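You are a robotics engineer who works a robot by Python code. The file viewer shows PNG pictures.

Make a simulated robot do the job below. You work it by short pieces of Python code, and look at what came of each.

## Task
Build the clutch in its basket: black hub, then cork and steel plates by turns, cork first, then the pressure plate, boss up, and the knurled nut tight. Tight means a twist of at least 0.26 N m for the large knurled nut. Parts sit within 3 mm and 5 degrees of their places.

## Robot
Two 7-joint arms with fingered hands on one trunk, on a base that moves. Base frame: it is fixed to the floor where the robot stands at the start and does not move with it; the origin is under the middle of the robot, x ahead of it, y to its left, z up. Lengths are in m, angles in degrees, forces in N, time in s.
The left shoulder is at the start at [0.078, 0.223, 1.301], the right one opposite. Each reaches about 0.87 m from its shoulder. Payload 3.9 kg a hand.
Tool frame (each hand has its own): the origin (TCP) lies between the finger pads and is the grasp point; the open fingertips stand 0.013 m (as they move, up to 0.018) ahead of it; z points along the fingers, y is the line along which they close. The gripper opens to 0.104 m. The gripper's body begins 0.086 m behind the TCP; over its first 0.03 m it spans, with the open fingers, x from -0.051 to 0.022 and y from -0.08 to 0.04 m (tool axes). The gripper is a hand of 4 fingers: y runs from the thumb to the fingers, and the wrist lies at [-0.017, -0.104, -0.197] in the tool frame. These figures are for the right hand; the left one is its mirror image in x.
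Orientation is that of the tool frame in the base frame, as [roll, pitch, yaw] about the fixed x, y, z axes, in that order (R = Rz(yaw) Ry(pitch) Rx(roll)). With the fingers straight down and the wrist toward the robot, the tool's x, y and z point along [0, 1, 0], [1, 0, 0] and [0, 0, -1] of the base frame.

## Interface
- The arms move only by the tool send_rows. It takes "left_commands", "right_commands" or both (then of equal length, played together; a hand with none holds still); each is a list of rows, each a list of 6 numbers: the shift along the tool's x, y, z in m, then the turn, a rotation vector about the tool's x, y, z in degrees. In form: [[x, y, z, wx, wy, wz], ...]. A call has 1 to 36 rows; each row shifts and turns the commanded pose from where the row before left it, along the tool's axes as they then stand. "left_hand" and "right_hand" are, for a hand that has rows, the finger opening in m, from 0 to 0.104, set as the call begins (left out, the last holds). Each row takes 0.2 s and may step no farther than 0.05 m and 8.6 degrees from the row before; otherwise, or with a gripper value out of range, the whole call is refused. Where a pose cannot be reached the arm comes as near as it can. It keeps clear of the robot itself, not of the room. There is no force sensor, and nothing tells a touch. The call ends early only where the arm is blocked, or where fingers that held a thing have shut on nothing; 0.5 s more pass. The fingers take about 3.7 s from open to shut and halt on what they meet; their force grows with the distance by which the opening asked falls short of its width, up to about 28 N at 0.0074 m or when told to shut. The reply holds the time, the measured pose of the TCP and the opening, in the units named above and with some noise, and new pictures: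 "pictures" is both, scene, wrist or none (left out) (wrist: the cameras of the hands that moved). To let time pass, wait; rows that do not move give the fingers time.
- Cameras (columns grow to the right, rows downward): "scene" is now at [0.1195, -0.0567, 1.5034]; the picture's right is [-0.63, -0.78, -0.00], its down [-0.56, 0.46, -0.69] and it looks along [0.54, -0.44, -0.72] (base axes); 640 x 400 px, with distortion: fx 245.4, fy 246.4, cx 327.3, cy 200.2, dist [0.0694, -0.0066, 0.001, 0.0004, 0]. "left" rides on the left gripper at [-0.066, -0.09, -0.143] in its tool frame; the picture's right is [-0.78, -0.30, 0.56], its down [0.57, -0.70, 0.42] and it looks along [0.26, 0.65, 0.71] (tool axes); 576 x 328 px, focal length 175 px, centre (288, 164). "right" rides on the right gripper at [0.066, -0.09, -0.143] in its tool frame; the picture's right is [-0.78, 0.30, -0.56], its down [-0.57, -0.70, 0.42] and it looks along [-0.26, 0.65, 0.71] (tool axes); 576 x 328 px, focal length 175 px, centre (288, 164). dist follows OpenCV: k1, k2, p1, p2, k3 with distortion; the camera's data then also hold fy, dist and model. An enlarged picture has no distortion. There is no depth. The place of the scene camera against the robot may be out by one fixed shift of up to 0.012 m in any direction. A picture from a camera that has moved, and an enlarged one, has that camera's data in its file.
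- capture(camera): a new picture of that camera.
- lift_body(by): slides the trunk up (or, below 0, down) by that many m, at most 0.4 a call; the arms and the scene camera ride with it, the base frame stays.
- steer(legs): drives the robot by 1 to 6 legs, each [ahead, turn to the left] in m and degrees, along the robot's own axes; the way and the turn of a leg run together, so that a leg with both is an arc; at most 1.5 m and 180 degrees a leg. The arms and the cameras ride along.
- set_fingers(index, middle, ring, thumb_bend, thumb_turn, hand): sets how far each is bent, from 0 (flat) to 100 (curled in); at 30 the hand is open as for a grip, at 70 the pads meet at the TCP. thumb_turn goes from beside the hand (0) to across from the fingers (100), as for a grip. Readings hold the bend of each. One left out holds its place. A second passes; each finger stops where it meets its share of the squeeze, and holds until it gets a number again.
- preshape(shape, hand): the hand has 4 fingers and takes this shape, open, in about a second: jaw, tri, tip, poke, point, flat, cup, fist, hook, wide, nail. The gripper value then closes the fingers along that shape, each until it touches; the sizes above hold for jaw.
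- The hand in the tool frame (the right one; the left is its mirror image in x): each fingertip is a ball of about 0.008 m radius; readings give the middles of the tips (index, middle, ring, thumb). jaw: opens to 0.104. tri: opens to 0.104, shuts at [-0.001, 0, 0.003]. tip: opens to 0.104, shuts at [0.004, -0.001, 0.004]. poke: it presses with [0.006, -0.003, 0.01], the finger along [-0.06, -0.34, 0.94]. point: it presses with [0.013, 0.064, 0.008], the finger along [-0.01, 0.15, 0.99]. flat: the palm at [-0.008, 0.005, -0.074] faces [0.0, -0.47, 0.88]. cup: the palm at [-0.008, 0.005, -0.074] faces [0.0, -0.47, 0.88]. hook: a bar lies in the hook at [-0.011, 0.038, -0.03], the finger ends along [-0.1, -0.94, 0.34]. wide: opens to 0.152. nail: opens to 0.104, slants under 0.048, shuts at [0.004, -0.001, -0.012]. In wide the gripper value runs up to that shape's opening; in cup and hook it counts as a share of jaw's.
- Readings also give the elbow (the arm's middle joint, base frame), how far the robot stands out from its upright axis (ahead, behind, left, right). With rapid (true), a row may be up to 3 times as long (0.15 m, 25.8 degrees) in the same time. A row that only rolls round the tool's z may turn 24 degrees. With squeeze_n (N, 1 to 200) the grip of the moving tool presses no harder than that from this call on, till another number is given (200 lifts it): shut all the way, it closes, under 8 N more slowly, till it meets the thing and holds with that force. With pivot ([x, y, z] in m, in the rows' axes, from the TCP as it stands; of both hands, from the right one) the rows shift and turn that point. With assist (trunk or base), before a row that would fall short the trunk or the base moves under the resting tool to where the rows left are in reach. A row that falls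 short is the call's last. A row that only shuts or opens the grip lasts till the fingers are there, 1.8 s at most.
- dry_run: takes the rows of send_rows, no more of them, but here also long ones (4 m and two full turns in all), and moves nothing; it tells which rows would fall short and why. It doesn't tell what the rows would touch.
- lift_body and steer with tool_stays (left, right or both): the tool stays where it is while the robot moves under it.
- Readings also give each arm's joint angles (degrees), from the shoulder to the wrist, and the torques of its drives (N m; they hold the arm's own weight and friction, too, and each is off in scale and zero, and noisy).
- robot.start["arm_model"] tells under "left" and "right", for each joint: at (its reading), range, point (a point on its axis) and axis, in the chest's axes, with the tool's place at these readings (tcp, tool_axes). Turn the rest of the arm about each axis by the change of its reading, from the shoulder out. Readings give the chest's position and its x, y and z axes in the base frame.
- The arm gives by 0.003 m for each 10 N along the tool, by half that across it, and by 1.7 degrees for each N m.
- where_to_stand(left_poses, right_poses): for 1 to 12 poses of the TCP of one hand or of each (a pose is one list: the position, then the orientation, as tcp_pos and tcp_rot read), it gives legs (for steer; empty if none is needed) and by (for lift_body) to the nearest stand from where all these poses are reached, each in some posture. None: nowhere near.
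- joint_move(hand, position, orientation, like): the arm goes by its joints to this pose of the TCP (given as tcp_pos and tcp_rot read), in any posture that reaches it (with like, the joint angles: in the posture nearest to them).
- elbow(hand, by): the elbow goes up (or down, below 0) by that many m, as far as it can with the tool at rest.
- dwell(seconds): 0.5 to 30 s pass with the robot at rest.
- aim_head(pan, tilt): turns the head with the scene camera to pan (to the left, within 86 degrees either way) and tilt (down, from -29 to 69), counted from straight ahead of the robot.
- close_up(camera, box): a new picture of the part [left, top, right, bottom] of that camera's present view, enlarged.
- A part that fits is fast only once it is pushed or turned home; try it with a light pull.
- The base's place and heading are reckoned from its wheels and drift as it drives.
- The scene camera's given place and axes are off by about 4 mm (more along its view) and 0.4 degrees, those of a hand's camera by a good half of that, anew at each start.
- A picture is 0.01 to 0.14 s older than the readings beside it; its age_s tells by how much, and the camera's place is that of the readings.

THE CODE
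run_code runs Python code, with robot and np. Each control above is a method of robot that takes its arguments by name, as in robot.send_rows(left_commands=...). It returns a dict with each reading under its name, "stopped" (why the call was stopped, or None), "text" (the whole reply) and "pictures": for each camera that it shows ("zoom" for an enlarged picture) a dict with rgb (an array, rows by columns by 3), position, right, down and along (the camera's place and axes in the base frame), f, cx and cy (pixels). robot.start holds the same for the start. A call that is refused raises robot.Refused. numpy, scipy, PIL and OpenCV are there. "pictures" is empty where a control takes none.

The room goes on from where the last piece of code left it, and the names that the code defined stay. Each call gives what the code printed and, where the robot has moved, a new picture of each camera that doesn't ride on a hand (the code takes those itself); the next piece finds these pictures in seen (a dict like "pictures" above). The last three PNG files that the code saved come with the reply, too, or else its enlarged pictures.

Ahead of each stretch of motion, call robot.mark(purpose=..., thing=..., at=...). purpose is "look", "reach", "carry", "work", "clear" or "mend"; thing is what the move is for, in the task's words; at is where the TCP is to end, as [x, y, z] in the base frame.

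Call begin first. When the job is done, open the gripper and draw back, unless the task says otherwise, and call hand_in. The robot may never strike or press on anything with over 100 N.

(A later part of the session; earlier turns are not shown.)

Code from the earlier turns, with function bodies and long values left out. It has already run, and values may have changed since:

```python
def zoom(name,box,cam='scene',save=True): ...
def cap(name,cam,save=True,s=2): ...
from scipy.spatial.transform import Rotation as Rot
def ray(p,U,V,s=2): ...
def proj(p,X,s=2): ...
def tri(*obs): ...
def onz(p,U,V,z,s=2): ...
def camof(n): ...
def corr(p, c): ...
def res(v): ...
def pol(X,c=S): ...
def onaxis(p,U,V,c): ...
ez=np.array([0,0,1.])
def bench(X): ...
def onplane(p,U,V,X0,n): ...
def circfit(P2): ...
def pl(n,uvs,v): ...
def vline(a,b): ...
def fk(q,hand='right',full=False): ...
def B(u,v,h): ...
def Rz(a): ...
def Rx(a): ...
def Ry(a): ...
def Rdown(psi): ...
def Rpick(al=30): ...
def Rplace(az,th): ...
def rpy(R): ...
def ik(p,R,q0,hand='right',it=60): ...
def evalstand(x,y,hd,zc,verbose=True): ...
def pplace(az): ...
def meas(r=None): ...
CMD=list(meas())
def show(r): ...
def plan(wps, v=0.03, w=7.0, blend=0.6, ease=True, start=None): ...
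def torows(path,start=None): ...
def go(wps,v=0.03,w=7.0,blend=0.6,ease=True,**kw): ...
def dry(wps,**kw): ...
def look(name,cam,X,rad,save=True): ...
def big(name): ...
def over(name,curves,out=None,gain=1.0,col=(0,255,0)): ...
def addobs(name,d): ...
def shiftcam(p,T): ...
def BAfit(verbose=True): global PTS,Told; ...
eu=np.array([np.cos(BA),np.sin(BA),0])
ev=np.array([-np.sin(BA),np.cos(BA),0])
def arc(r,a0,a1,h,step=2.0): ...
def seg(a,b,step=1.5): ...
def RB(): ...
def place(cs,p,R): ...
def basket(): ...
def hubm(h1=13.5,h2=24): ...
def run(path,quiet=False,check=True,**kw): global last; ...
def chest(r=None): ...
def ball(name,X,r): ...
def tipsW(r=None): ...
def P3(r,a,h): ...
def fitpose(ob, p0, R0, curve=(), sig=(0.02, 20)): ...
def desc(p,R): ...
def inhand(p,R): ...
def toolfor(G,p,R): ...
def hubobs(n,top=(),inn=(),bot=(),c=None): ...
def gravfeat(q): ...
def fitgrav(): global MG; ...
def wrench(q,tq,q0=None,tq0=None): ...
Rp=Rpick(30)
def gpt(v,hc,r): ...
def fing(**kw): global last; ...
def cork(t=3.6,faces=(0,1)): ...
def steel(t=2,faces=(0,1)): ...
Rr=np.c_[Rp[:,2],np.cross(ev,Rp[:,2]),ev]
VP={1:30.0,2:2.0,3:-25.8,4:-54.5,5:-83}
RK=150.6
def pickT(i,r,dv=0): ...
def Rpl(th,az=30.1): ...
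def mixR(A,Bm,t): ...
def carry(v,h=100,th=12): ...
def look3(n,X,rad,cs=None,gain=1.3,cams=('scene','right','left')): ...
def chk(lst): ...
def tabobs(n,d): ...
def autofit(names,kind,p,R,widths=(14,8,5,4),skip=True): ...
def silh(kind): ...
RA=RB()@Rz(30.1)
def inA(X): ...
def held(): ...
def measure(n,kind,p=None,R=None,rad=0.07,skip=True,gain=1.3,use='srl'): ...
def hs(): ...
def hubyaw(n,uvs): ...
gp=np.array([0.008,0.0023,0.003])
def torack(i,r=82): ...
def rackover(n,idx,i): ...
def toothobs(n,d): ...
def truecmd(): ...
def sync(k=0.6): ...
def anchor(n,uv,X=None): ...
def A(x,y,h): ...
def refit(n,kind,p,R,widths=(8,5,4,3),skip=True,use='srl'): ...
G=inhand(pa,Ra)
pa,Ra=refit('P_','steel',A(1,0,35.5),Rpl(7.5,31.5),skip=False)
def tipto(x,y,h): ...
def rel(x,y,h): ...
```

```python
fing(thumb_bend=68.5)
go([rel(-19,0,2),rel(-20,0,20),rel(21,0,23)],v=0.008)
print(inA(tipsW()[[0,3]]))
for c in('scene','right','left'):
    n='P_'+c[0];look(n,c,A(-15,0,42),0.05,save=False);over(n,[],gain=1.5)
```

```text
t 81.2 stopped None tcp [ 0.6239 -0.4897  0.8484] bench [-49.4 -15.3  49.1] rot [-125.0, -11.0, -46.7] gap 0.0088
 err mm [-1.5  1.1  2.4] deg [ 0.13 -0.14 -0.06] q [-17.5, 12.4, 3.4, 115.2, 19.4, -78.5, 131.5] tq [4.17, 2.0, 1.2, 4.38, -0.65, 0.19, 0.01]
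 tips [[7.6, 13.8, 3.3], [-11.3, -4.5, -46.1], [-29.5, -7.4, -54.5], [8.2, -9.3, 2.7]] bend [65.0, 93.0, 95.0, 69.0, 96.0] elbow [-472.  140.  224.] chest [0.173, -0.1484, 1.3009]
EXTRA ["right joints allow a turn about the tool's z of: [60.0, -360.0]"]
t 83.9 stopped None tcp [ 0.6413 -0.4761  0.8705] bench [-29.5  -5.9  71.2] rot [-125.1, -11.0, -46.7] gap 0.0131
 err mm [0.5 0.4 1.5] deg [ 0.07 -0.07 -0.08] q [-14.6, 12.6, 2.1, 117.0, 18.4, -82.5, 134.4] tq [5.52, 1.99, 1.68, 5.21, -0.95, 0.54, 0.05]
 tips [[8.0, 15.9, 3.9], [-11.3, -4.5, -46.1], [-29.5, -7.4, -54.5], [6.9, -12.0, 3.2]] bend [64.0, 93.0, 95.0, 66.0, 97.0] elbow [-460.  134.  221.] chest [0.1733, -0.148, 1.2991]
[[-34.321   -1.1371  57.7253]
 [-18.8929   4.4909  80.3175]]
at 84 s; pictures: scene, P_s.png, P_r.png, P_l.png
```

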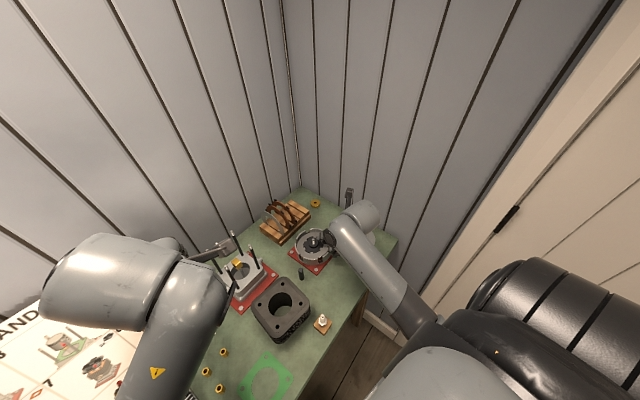

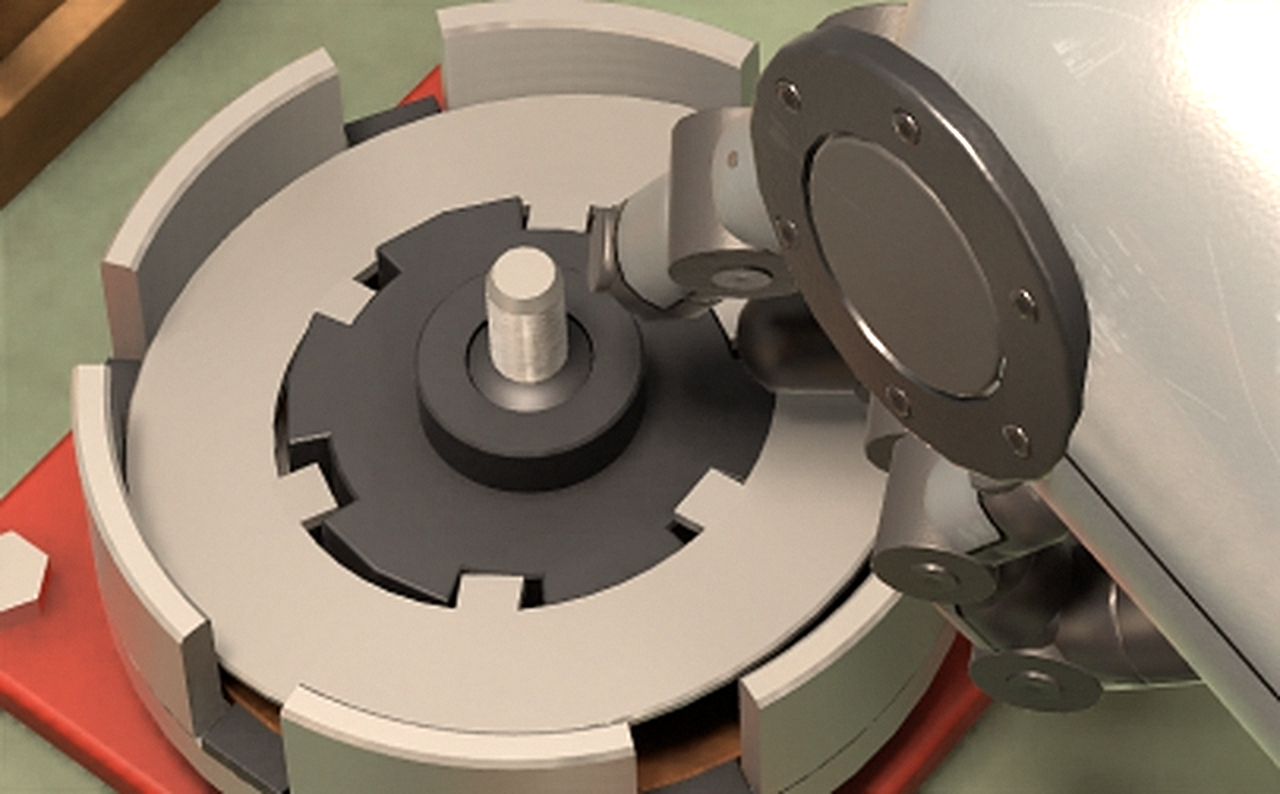

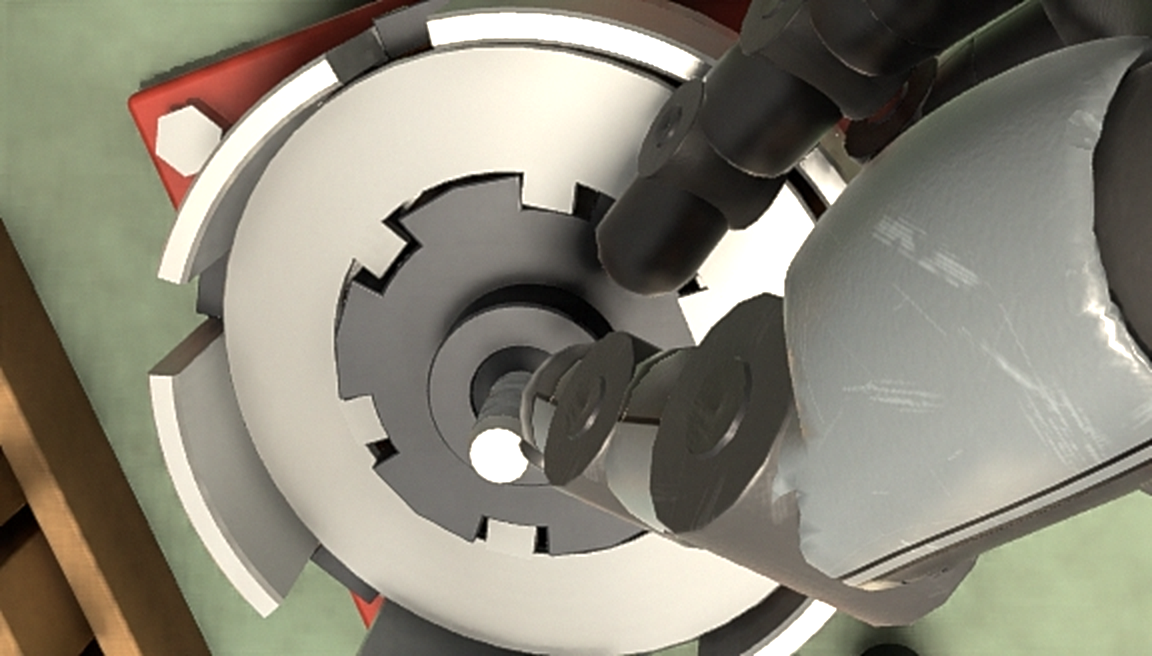

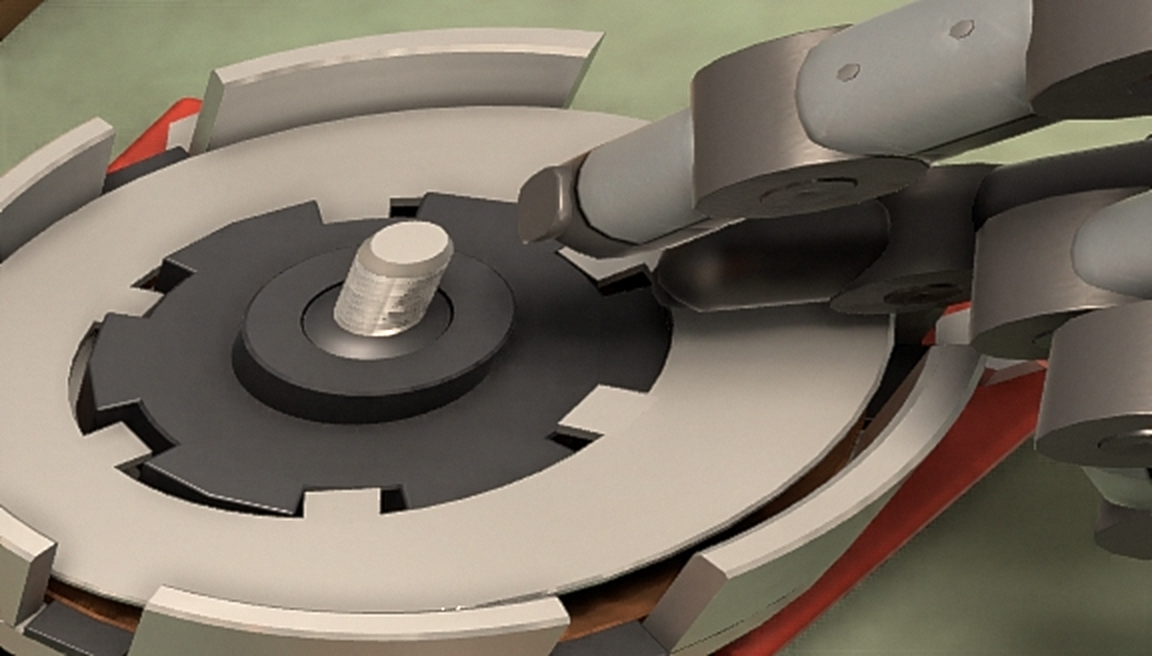

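```python
go([rel(4,1.5,-5),rel(4,1.5,-12),rel(-4,1.5,-12)+(0.002,)],v=0.003)
print(inA(tipsW()[[0,3]]))
for c in('scene','right','left'):
    n='P_'+c[0];look(n,c,A(-10,0,36),0.06,save=False);over(n,[],gain=1.3)
```

```text
EXTRA ["right joints allow a turn about the tool's z of: [70.0, -360.0]"]
t 86.3 stopped None tcp [ 0.6368 -0.4765  0.8584] bench [-33.9  -5.3  59.1] rot [-125.0, -10.9, -46.7] gap 0.0101
 err mm [-0.   1.6  1.4] deg [ 0.21 -0.07 -0.06] q [-15.5, 12.0, 1.9, 115.9, 18.1, -80.5, 133.7] tq [4.53, 3.02, 2.42, 4.41, -1.34, 0.28, 0.05]
 tips [[7.9, 13.0, 4.6], [-11.3, -4.5, -46.1], [-29.5, -7.4, -54.5], [6.7, -11.7, 4.2]] bend [66.0, 93.0, 95.0, 69.0, 97.0] elbow [-466.  135.  218.] chest [0.1731, -0.1477, 1.2991]
[[-35.6316   2.1412  47.5159]
 [-21.8301   7.2926  67.3823]]
at 86 s; pictures: scene, P_s.png, P_r.png, P_l.png
```

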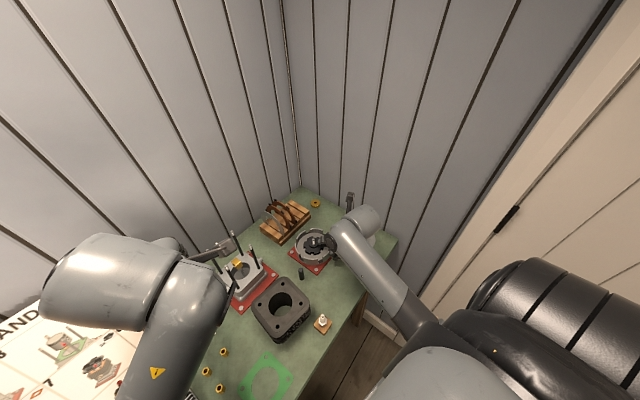

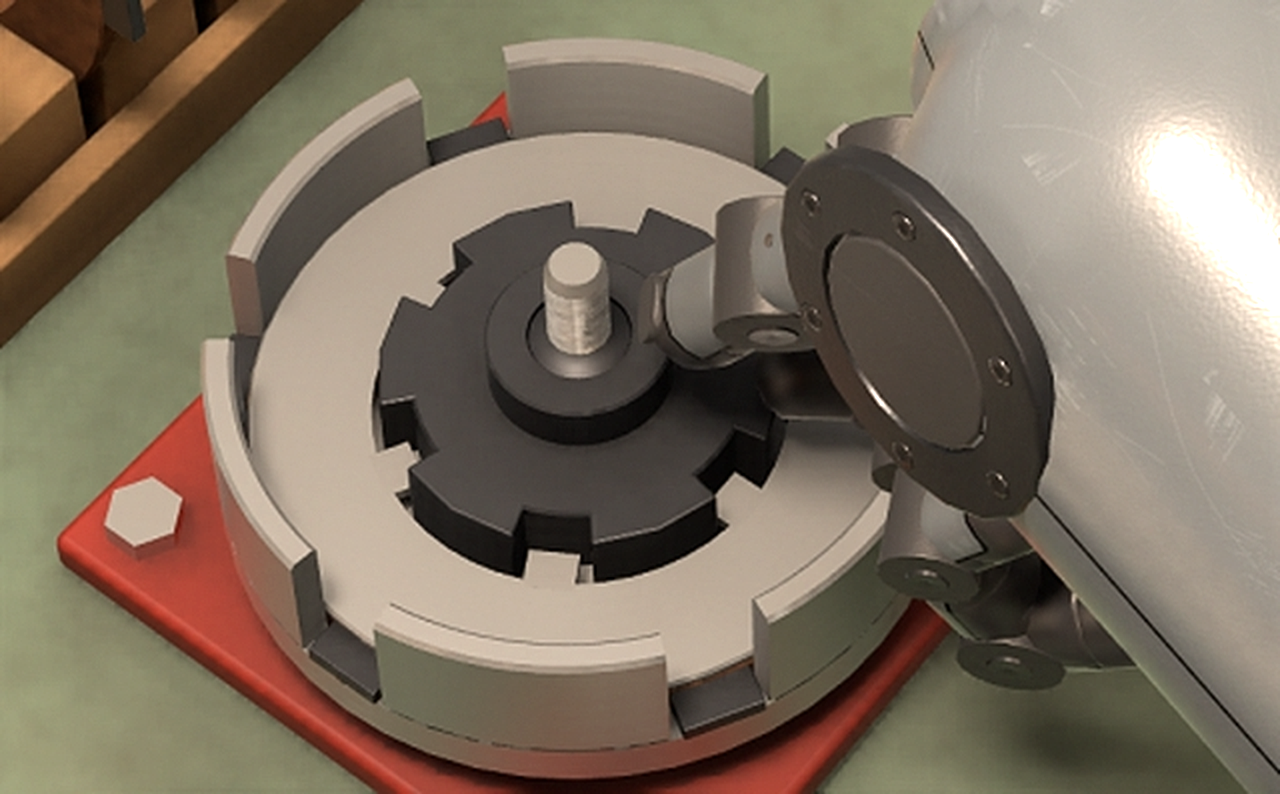

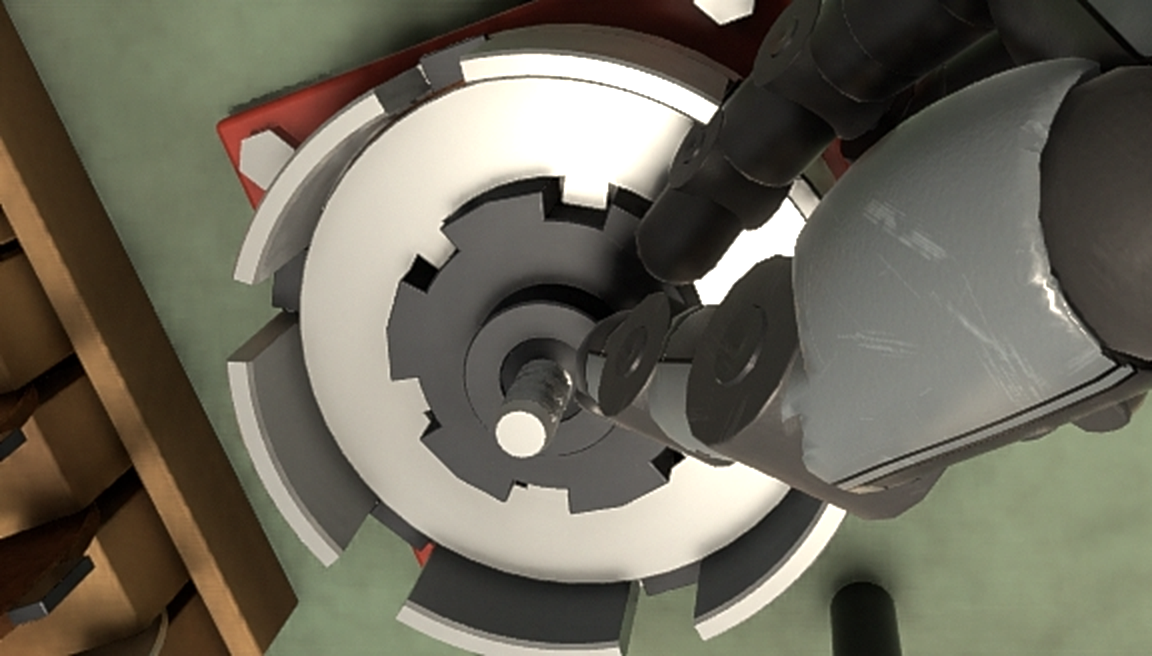

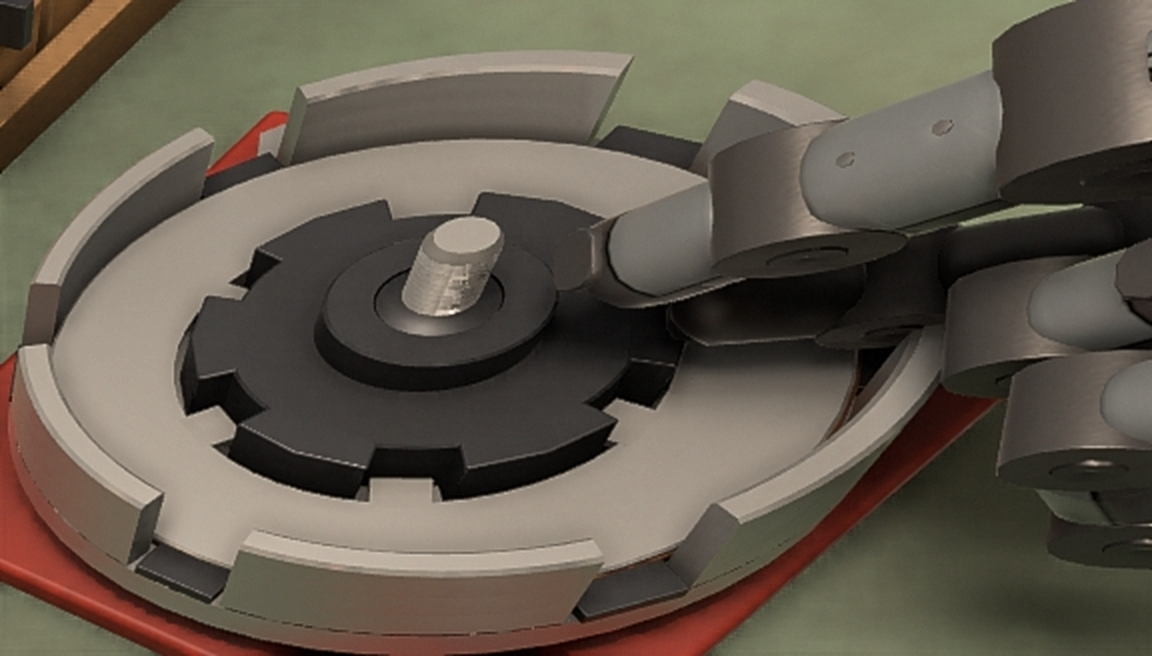

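```python
VP[2]=1.6;VP[3]=-26.4
sync(1.0)
robot.mark(purpose='reach',thing='cork plate',at=list(pickT(2,46)))
go(torack(2),w=8,squeeze_n=200)
rackover('L_r',[1,2,3],2);truecmd()
```

```text
cmd - meas at tips (mm) [[-1.6, -2.3, 0.6], [-1.1, -2.1, -0.4], [-1.2, -1.3, -0.8], [-0.8, -2.0, 0.5]]
EXTRA ["right joints allow a turn about the tool's z of: [120.0, -360.0]"]
t 89.4 stopped None tcp [ 0.7669 -0.4373  0.932 ] bench [101.6   4.2 132.7] rot [179.8, -29.9, 12.9] gap 0.0119
 err mm [0.4 0.4 1.6] deg [-0.19  0.06  0.03] q [10.6, 30.7, -30.3, 101.4, -13.7, -84.2, 122.8] tq [10.9, 2.09, 4.04, 4.49, -1.56, 0.27, 0.05]
 tips [[8.0, 15.7, 4.3], [-11.3, -4.5, -46.1], [-29.5, -7.4, -54.5], [6.7, -11.7, 4.2]] bend [65.0, 93.0, 95.0, 69.0, 97.0] elbow [-347.   41.  255.] chest [0.1734, -0.148, 1.2994]
cmd - meas at tips (mm) [[-0.7, 0.3, -1.3], [0.2, -0.5, -1.5], [-0.3, -0.6, -2.3], [-0.1, -0.0, -1.3]]
at 89 s; pictures: scene, L_r.png
```

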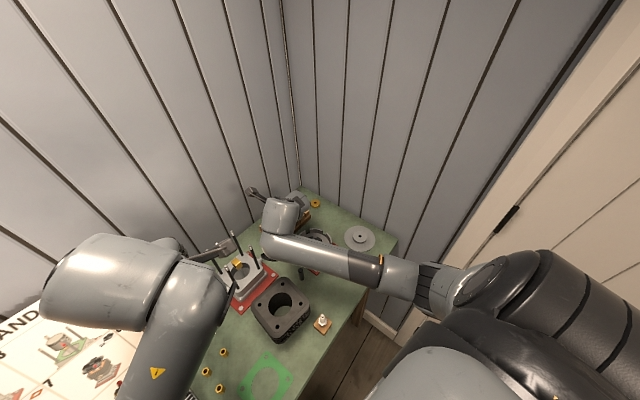

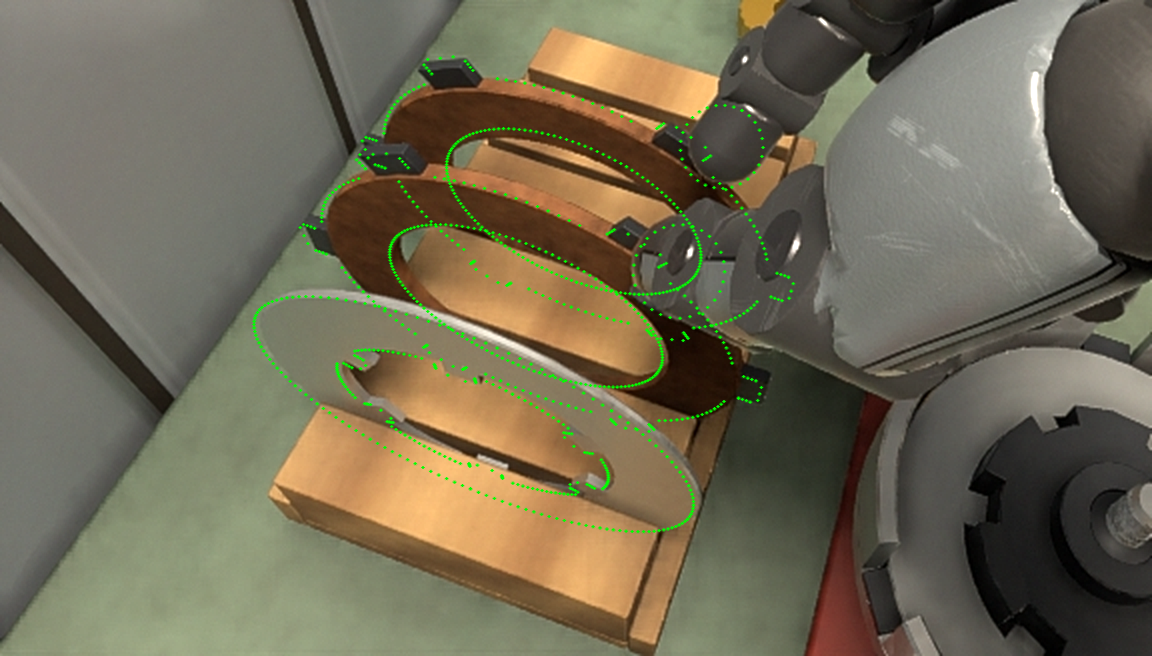

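```python
def pick(i,r,dv,idx,th,kind):
    global G,pa,Ra
    hc=57.5 if i in(1,4) else 60.8
    go([(pickT(i,74,dv),Rp),(pickT(i,r,dv),Rp)],v=0.01)
    print('pinch in plate',((tipsW()[[0,3]]-B(RK,VP[i],hc))@Rr*1000).round(1).tolist())
    fing(index=idx,thumb_bend=th)
    print('pinch in plate',((tipsW()[[0,3]]-B(RK,VP[i],hc))@Rr*1000).round(1).tolist())
    G=inhand(B(RK,VP[i],hc),Rr)
    robot.mark(purpose='carry',thing=kind+' plate',at=list(pplace(30)))
    side=(meas()[0]-CMD[0])@ev
    p0=CMD[0]+ev*side
    go([(p0+ez*0.004,Rp,0.006),(p0+ez*0.045,Rp,0.012)])
    p,R=held();look('L_r','right',p+ez*0.01,0.07,save=False);over('L_r',place([silh(kind)[0]+[0,0,1.3]],p,R),gain=1.5)
pick(2,43.5,0.7,72.5,74.5,'cork')
```

```text
EXTRA ["right joints allow a turn about the tool's z of: [120.0, -360.0]"]
t 90.9 stopped None tcp [ 0.7837 -0.4308  0.8983] bench [119.4   6.8  99. ] rot [179.8, -30.1, 12.7] gap 0.0099
 err mm [-1.5  1.9  1.2] deg [-0.15 -0.14 -0.17] q [13.2, 28.9, -33.0, 92.9, -14.7, -79.4, 126.2] tq [11.21, 3.17, 4.29, 2.83, -1.51, -0.09, 0.08]
 tips [[8.5, 12.9, 3.5], [-11.3, -4.5, -46.1], [-29.5, -7.4, -54.5], [6.7, -11.7, 4.2]] bend [67.0, 93.0, 95.0, 69.0, 97.0] elbow [-334.   47.  253.] chest [0.1726, -0.1467, 1.2998]
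pinch in plate [[-45.2, -0.6, -7.7], [-44.4, 1.2, 16.9]]
t 92.2 stopped None tcp [ 0.7844 -0.4303  0.8974] bench [120.2   7.1  98.1] rot [179.7, -30.0, 13.0] gap 0.0004
 err mm [-0.8  2.4  0.3] deg [-0.25 -0.06  0.08] q [13.2, 28.9, -33.0, 92.8, -14.5, -79.3, 126.2] tq [12.46, 3.67, 5.47, 3.48, -2.16, -0.33, 0.13]
 tips [[8.9, 14.1, 4.9], [-11.3, -4.5, -46.1], [-29.5, -7.4, -54.5], [8.6, -1.3, 0.5]] bend [64.0, 93.0, 95.0, 75.0, 97.0] elbow [-334.   47.  253.] chest [0.1721, -0.1465, 1.3004]
pinch in plate [[-42.6, -1.3, -8.5], [-47.0, -0.9, 6.9]]
EXTRA ["right joints allow a turn about the tool's z of: [130.0, -360.0]"]
t 94.0 stopped None tcp [ 0.7834 -0.4292  0.9424] bench [119.5   8.4 143.1] rot [179.8, -30.0, 12.9] gap 0.0
 err mm [-1.2  1.1  0.3] deg [-0.17 -0.04  0.03] q [14.5, 29.8, -30.9, 98.8, -12.4, -85.2, 122.5] tq [11.95, 2.75, 4.22, 4.36, -1.36, 0.12, 0.02]
 tips [[7.9, 11.0, 3.6], [-11.3, -4.5, -46.1], [-29.5, -7.4, -54.5], [9.1, -1.8, 0.2]] bend [67.0, 93.0, 95.0, 74.0, 97.0] elbow [-327.   38.  257.] chest [0.1734, -0.1475, 1.3008]
at 94 s; pictures: scene, L_r.png
```

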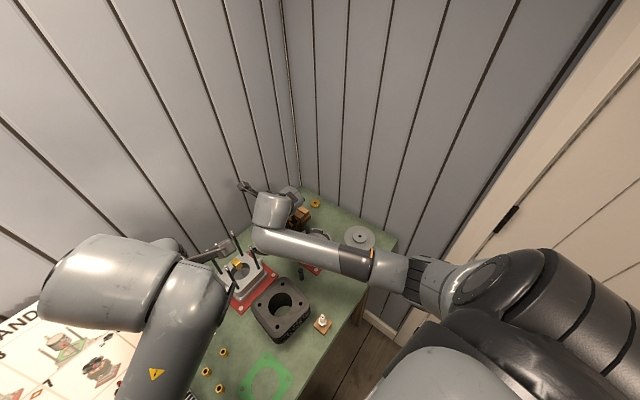

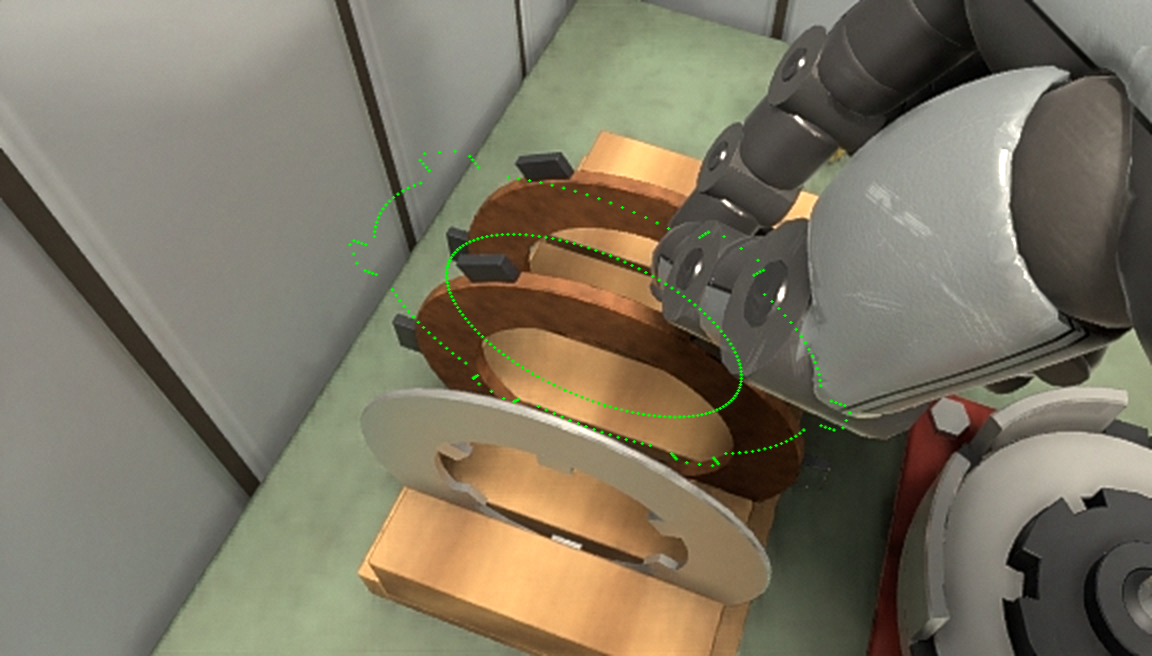

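```python
robot.mark(purpose='mend',thing='cork plate',at=list(pickT(3,44,-1.7)))
fing(index=64,thumb_bend=68.5)
sync(1.0)
def pick1(i,r,dv,idx,th,kind,pre=(),R=None):
    global G
    hc=57.5 if i in(1,4) else 60.8
    R=Rp if R is None else R
    T=lambda r:(gpt(VP[i]+dv,hc,r)-R@gp,R)
    go(list(pre)+[T(78),T(r)+(0.01,)],v=0.015)
    print('pinch in plate',((tipsW()[[0,3]]-B(RK,VP[i],hc))@Rr*1000).round(1).tolist())
    fing(index=idx,thumb_bend=th)
    print('pinch in plate',((tipsW()[[0,3]]-B(RK,VP[i],hc))@Rr*1000).round(1).tolist())
    G=inhand(B(RK,VP[i],hc),Rr)
    rackover('L_r',[i],i)
pick1(3,43.5,-1.7,73,75.3,'cork')
```

```text
t 94.8 stopped None tcp [ 0.7857 -0.431   0.9411] bench [121.3   6.2 141.8] rot [179.7, -30.0, 12.9] gap 0.0129
 err mm [ 1.1 -0.7 -1. ] deg [-0.25 -0.06 -0.02] q [14.3, 29.9, -30.8, 98.9, -12.3, -85.1, 122.5] tq [11.99, 2.44, 3.74, 4.3, -1.52, 0.17, 0.06]
 tips [[8.1, 15.0, 4.4], [-11.3, -4.5, -46.1], [-29.5, -7.4, -54.5], [7.9, -11.5, 4.2]] bend [64.0, 93.0, 95.0, 68.0, 96.0] elbow [-330.   41.  257.] chest [0.1736, -0.1475, 1.3007]
cmd - meas at tips (mm) [[-1.5, 0.9, 1.4], [-0.5, 0.4, 1.1], [-1.0, 0.6, 0.5], [-1.4, 1.4, 1.3]]
EXTRA ["right joints allow a turn about the tool's z of: [120.0, -360.0]"]
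t 96.7 stopped None tcp [ 0.791  -0.4631  0.8958] bench [119.4 -26.3  96.5] rot [179.7, -30.0, 12.9] gap 0.0129
 err mm [-0.9 -0.7 -0.6] deg [-0.25 -0.06 -0.02] q [12.9, 31.4, -30.7, 91.5, -12.2, -76.1, 124.7] tq [12.37, 3.17, 3.92, 3.98, -1.56, 0.29, 0.07]
 tips [[8.1, 15.0, 4.4], [-11.3, -4.5, -46.1], [-29.5, -7.4, -54.5], [7.9, -11.5, 4.2]] bend [64.0, 93.0, 95.0, 68.0, 96.0] elbow [-339.   34.  258.] chest [0.1722, -0.1465, 1.2993]
pinch in plate [[-42.1, 1.0, -14.9], [-42.2, 1.3, 11.6]]
t 98.0 stopped None tcp [ 0.7915 -0.4596  0.8956] bench [120.7 -23.   96.3] rot [179.9, -29.8, 13.1] gap 0.0
 err mm [-0.4  2.8 -0.8] deg [-0.13  0.18  0.28] q [12.9, 31.3, -30.9, 91.5, -12.2, -76.1, 124.7] tq [12.76, 5.15, 6.2, 3.26, -2.44, -0.51, 0.15]
 tips [[7.5, 10.6, 3.4], [-11.3, -4.5, -46.1], [-29.5, -7.4, -54.5], [8.2, -4.0, 1.5]] bend [69.0, 93.0, 95.0, 71.0, 97.0] elbow [-338.   35.  259.] chest [0.1729, -0.1466, 1.299]
pinch in plate [[-42.2, 0.6, -7.2], [-44.2, 0.0, 7.4]]
at 98 s; pictures: scene, L_r.png
```

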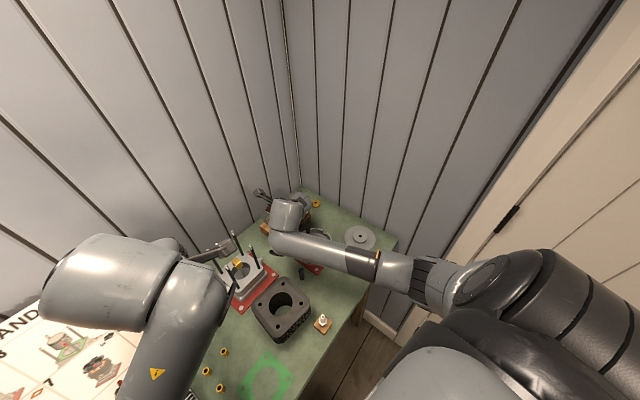

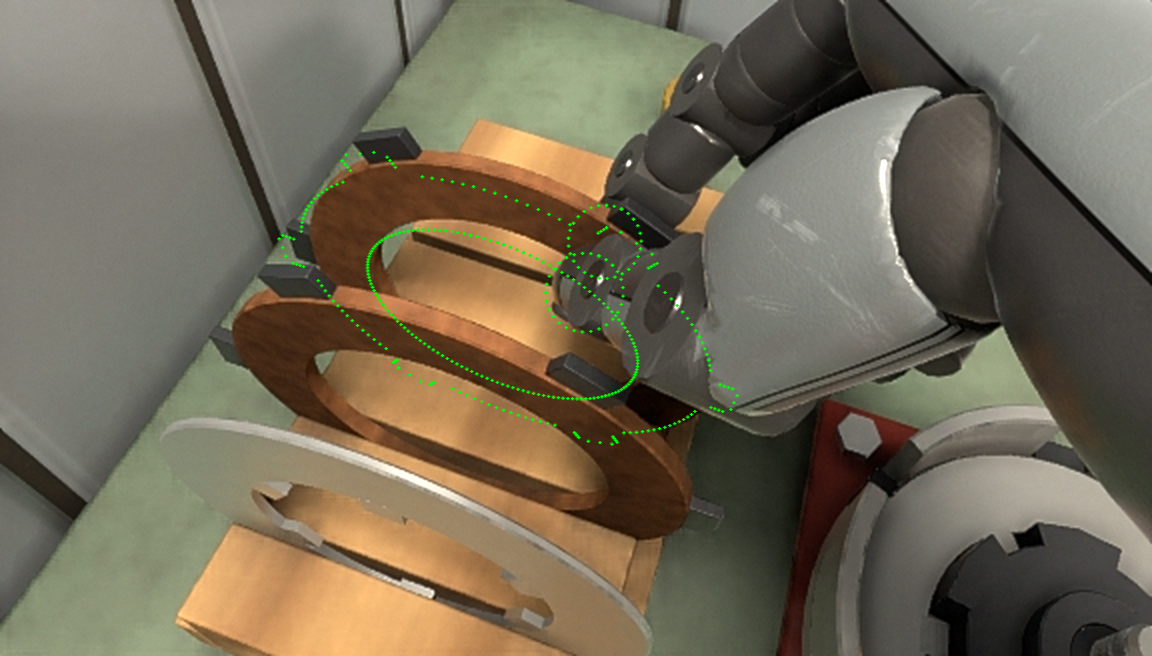

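```python
def lift(kind,side):
    robot.mark(purpose='carry',thing=kind+' plate',at=list(pplace(30)))
    p0=CMD[0]+ev*side;R=CMD[1]
    go([(p0+ez*0.003,R,0.006),(p0+ez*0.032,R,0.012),(p0+ez*0.05-ev*0.018,R,0.012)])
    p,R=held();look('L_r','right',p+ez*0.01,0.07,save=False);over('L_r',place([silh(kind)[0]+[0,0,1.3]],p,R),gain=1.5)
lift('cork',0.003)
```

```text
EXTRA ["right joints allow a turn about the tool's z of: [120.0, -360.0]"]
t 100.1 stopped None tcp [ 0.7955 -0.4764  0.9472] bench [120.9 -40.3 147.9] rot [179.9, -29.8, 12.8] gap 0.0
 err mm [0.3 0.6 0.8] deg [-0.13  0.18 -0.02] q [13.8, 33.1, -26.2, 97.6, -8.7, -81.2, 119.1] tq [12.21, 3.98, 4.84, 4.27, -1.71, 0.25, 0.02]
 tips [[7.8, 15.1, 4.8], [-11.3, -4.5, -46.1], [-29.5, -7.4, -54.5], [9.5, 4.2, -2.5]] bend [63.0, 93.0, 95.0, 73.0, 97.0] elbow [-334.   23.  265.] chest [0.1728, -0.1486, 1.2997]
at 100 s; pictures: scene, L_r.png
```

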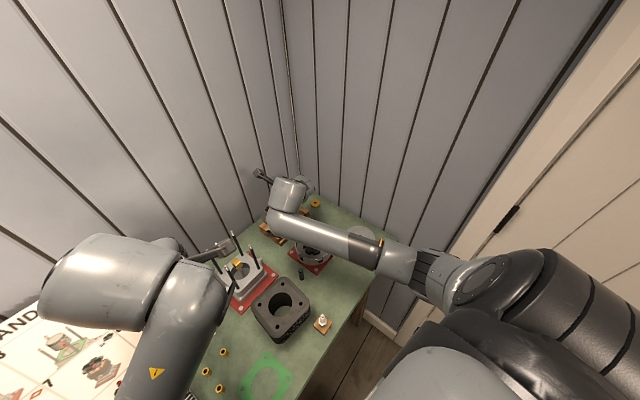

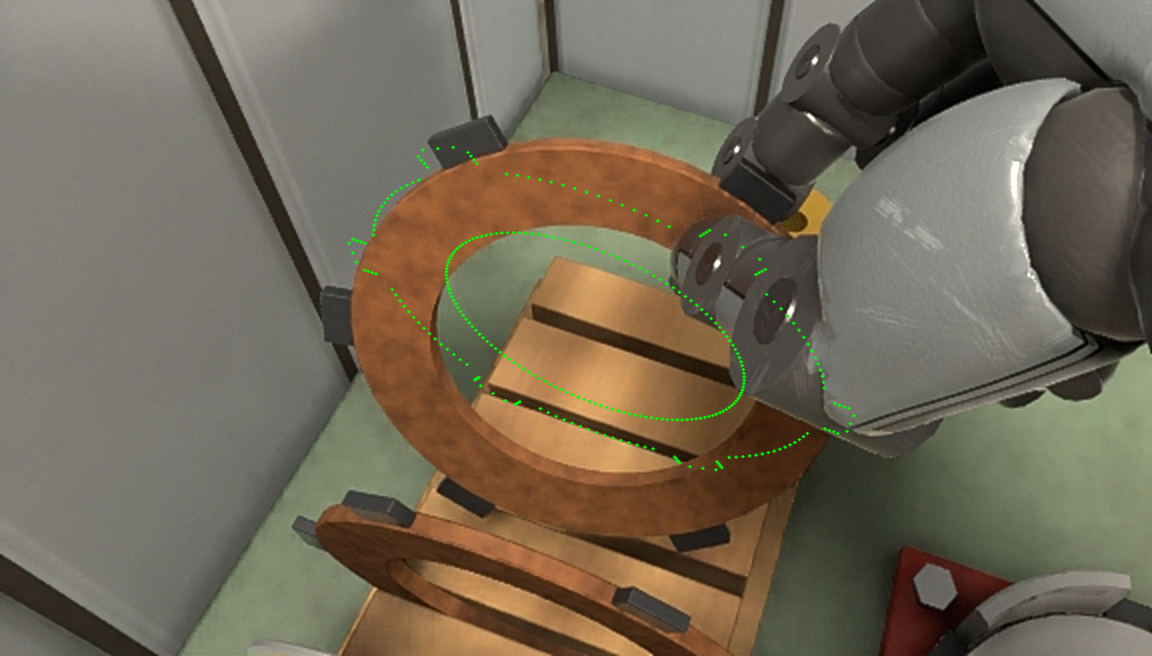

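```python
def tabobs(n,d): return [(n,Rz(a)@np.array([60.1,s*6.5,1.3]),*uv) for a,pr in d.items() for s,uv in zip((-1,1),pr) if uv]
cv=[('L_r',arc(53.5,0,360,1.65,.5),[(368,240),(400,198),(560,151),(640,159),(375,410),(420,462),(560,531),(640,537),(780,495)]),('L_r',arc(35.7,0,360,1.65,.5),[(431,330),(460,255),(560,225),(640,233),(520,458),(620,486),(700,472)])]
p,R=held();R1=R@Ry(-18);pa,Ra=fitpose(tabobs('L_r',{240:[(484,120),(429,143)],300:[(321,292),(324,343)]}),tipsW()[0]+R1[:,0]*0.041,R1,cv);desc(pa,Ra)
print(((tipsW()[[0,3]]-pa)@Ra*1000).round(1),np.degrees(Rot.from_matrix(Rr.T@Ra).as_rotvec()))
G=inhand(pa,Ra)
def carry2(h=88):
    tE=toolfor(G,B(0,0,h),Rpl(12));p0,R0=CMD
    w2=(p0-ev*0.004+ez*0.062-eu*0.02,R0,0.025)
    Rm=mixR(R0,tE[1],0.5);w3=(B(50,-20,170)-Rm@G[0],Rm)
    Rm=mixR(R0,tE[1],0.95);w4=(B(5,0,125)-Rm@G[0],Rm)
    go([w2,w3,w4,tE+(0.018,)],v=0.025,w=6)
carry2()
hs();pa,Ra=measure('N_','cork')
```

```text
fit rms px 2.91 max 7.7
bench [147.3 -35.5 115.3] rpy in bench [-51.5  54.1  41.9]
[[-41.5  -0.2  -3.9]
 [-44.   -1.2   9.1]] [  2.7852 -23.0155   2.1893]
EXTRA ["right joints allow a turn about the tool's z of: [40.0, -360.0]"]
t 104.1 stopped None tcp [ 0.6362 -0.4838  0.9074] bench [-36.1 -12.3 108.1] rot [-125.1, -3.1, -48.1] gap 0.0
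 err mm [-0.  -1.2  0.6] deg [ 0.15  0.15 -0.26] q [-9.8, 12.7, 8.3, 119.6, 25.7, -96.5, 136.0] tq [6.29, 2.13, 1.33, 5.11, -0.77, 0.44, 0.05]
 tips [[7.8, 15.1, 4.8], [-11.3, -4.5, -46.1], [-29.5, -7.4, -54.5], [9.5, 4.2, -2.5]] bend [62.0, 93.0, 95.0, 74.0, 97.0] elbow [-437.  123.  222.] chest [0.1723, -0.1488, 1.2997]
held in A [[-0.9 -1.  88.6]] [ 0.2 12.  -0.2] index [[-42.3  -1.   93.4]]
auto n 478 med 0.96 bench [ 1.2 -4.5 88.9] rpy in bench [-0.6 13.7 28.9]
 in A [[-1.2 -4.5 88.9]] rpy [-0.6 13.7 -1.2] index tip [[-42.3  -1.   93.4]] tips in plate [[-41.1, 2.7, -5.3], [-43.9, 1.6, 7.6]]
at 104 s; pictures: scene, N_s.png, N_r.png, N_l.png
```

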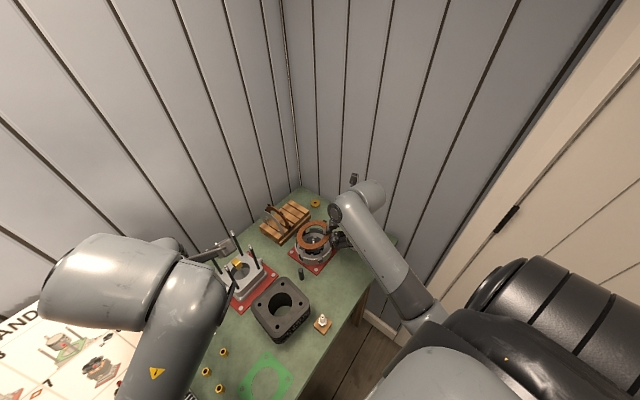

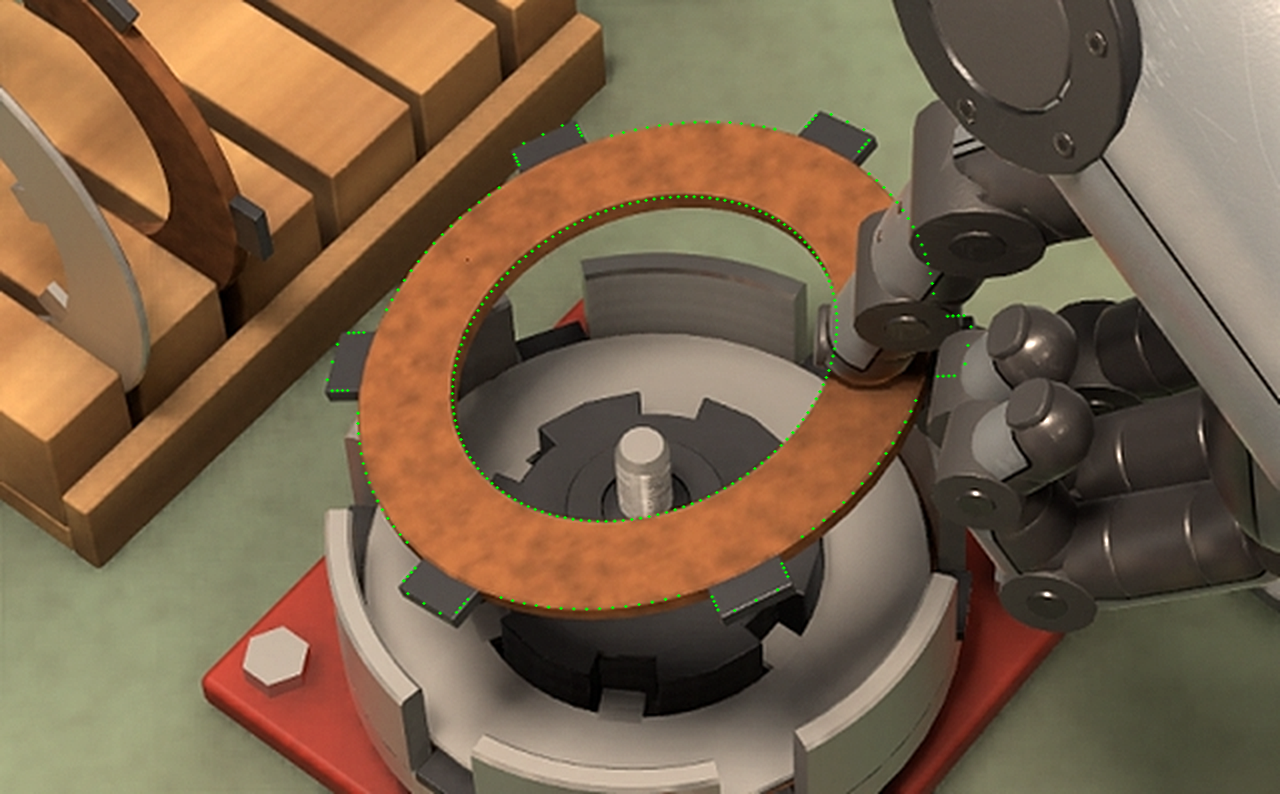

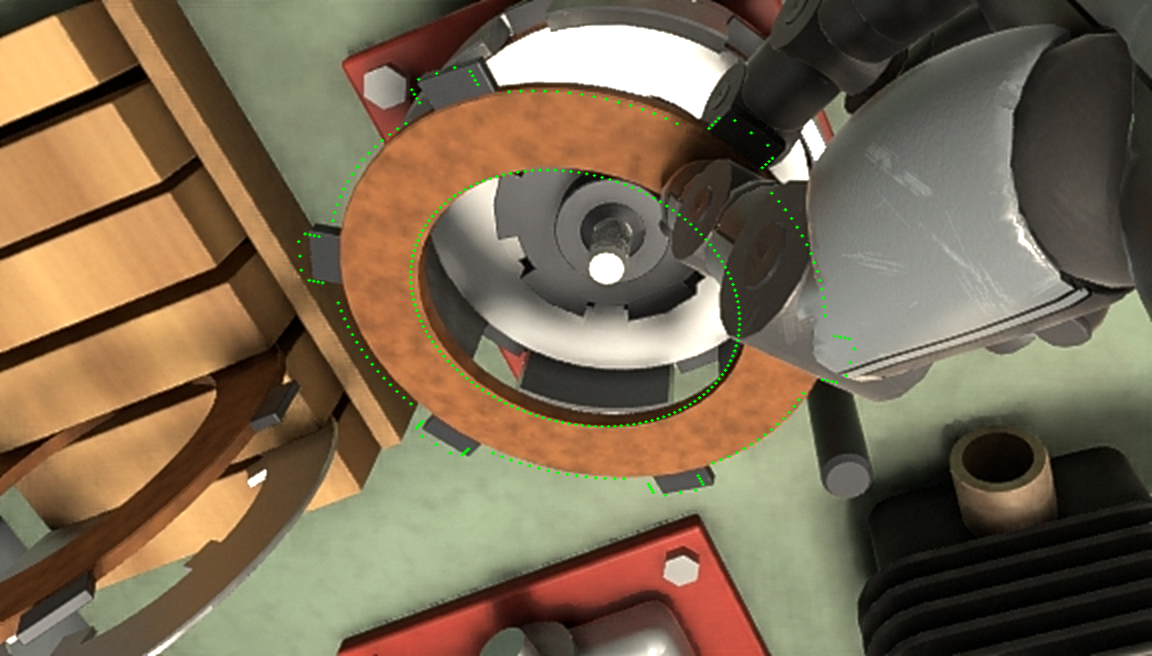

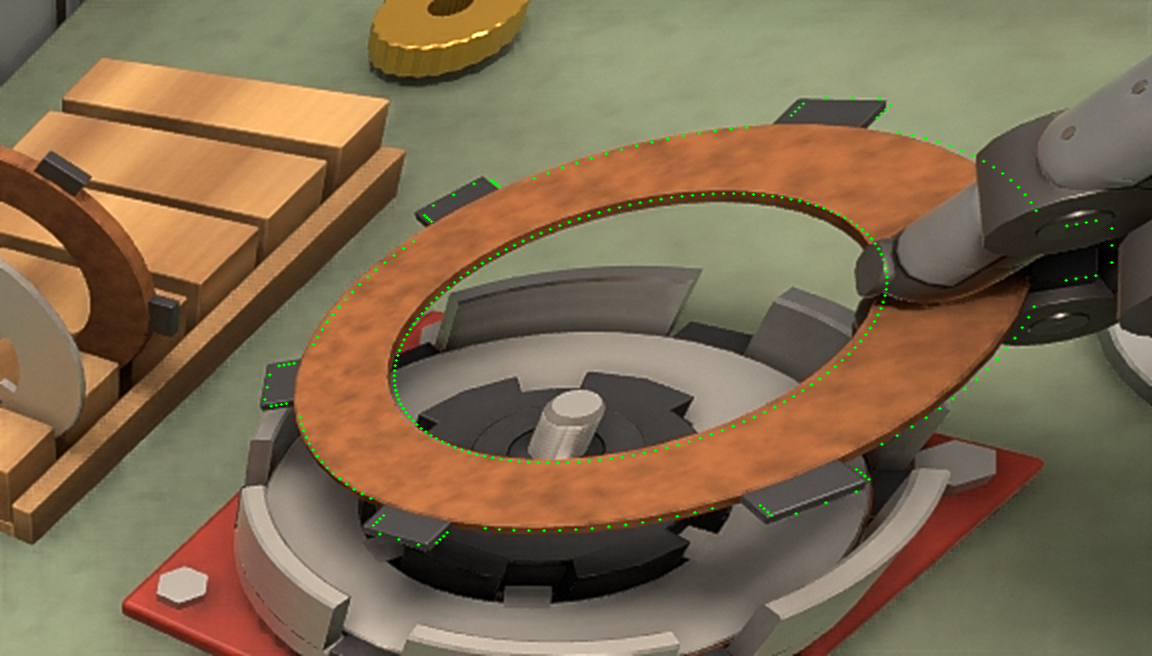

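```python
anchor('N_s',(642,445));anchor('N_r',(606,268));anchor('N_l',(576,405))
pa,Ra=refit('N_','cork',pa,Ra)
print('DIP l',((onplane('N_l',1062,322,pa+Ra[:,2]*-0.009,Ra[:,2])-pa)@Ra*1000).round(1),'DIP r',((onplane('N_r',722,98,pa+Ra[:,2]*-0.009,Ra[:,2])-pa)@Ra*1000).round(1))
G=inhand(pa,Ra);sync(0.8)
yf=((tipsW()[0]-pa)@Ra*1000)[1];yaw=30.1+np.clip(yf*0.45,-.9,.9);dy=-np.clip(yf*0.2,-.4,.4);print(yaw,dy)
go([toolfor(G,A(0.6,dy,78),Rpl(13,yaw)),toolfor(G,A(0.6,dy,61),Rpl(13,yaw))],v=0.007)
hs();pa,Ra=measure('O_','cork')
```

```text
N_s shift [ 0.3  0.8 -0.5]
N_r shift [ 1.  -1.3  0.2]
N_l shift [-0.7  1.1 -0.7]
auto n 669 med 0.57 bench [ 1.4 -4.2 87.8] rpy in bench [-0.5 13.4 29. ]
 in A [[-0.9 -4.3 87.8]] rpy [-0.5 13.4 -1.1] index tip [[-42.3  -1.   93.4]] tips in plate [[-41.7, 2.5, -4.1], [-44.5, 1.4, 8.7]]
DIP l [-57.1   8.7  -9. ] DIP r [-55.5  -6.9  -9. ]
cmd - meas at tips (mm) [[-0.2, 1.1, -1.3], [-0.0, 1.1, -0.7], [-0.2, 1.8, -0.9], [-0.8, 1.6, 0.0]]
31.0 -0.4
EXTRA ["right joints allow a turn about the tool's z of: [50.0, -360.0]"]
t 105.8 stopped None tcp [ 0.634  -0.482   0.8816] bench [-37.9 -10.   82.3] rot [-124.8, -2.9, -46.1] gap 0.0
 err mm [-1.2 -0.7  1.1] deg [-0.31 -0.1   0.11] q [-10.7, 12.3, 7.6, 116.3, 26.0, -92.7, 133.0] tq [6.78, 2.55, 1.5, 4.5, -0.78, 0.5, 0.02]
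 tips [[7.8, 15.1, 4.8], [-11.3, -4.5, -46.1], [-29.5, -7.4, -54.5], [9.5, 4.2, -2.5]] bend [62.0, 93.0, 95.0, 74.0, 97.0] elbow [-440.  126.  219.] chest [0.1723, -0.1486, 1.2997]
held in A [[-0.8 -0.1 62.1]] [-0.3 13.1  0.9] index [[-42.3   1.7  67.5]]
auto n 467 med 0.98 bench [ 0.3 -1.  63.5] rpy in bench [-0.4 13.1 30.7]
 in A [[-0.3 -1.  63.5]] rpy [-0.4 13.1  0.6] index tip [[-42.3   1.7  67.5]] tips in plate [[-41.8, 3.2, -5.5], [-44.6, 2.1, 7.3]]
at 106 s; pictures: scene, O_s.png, O_r.png, O_l.png
```

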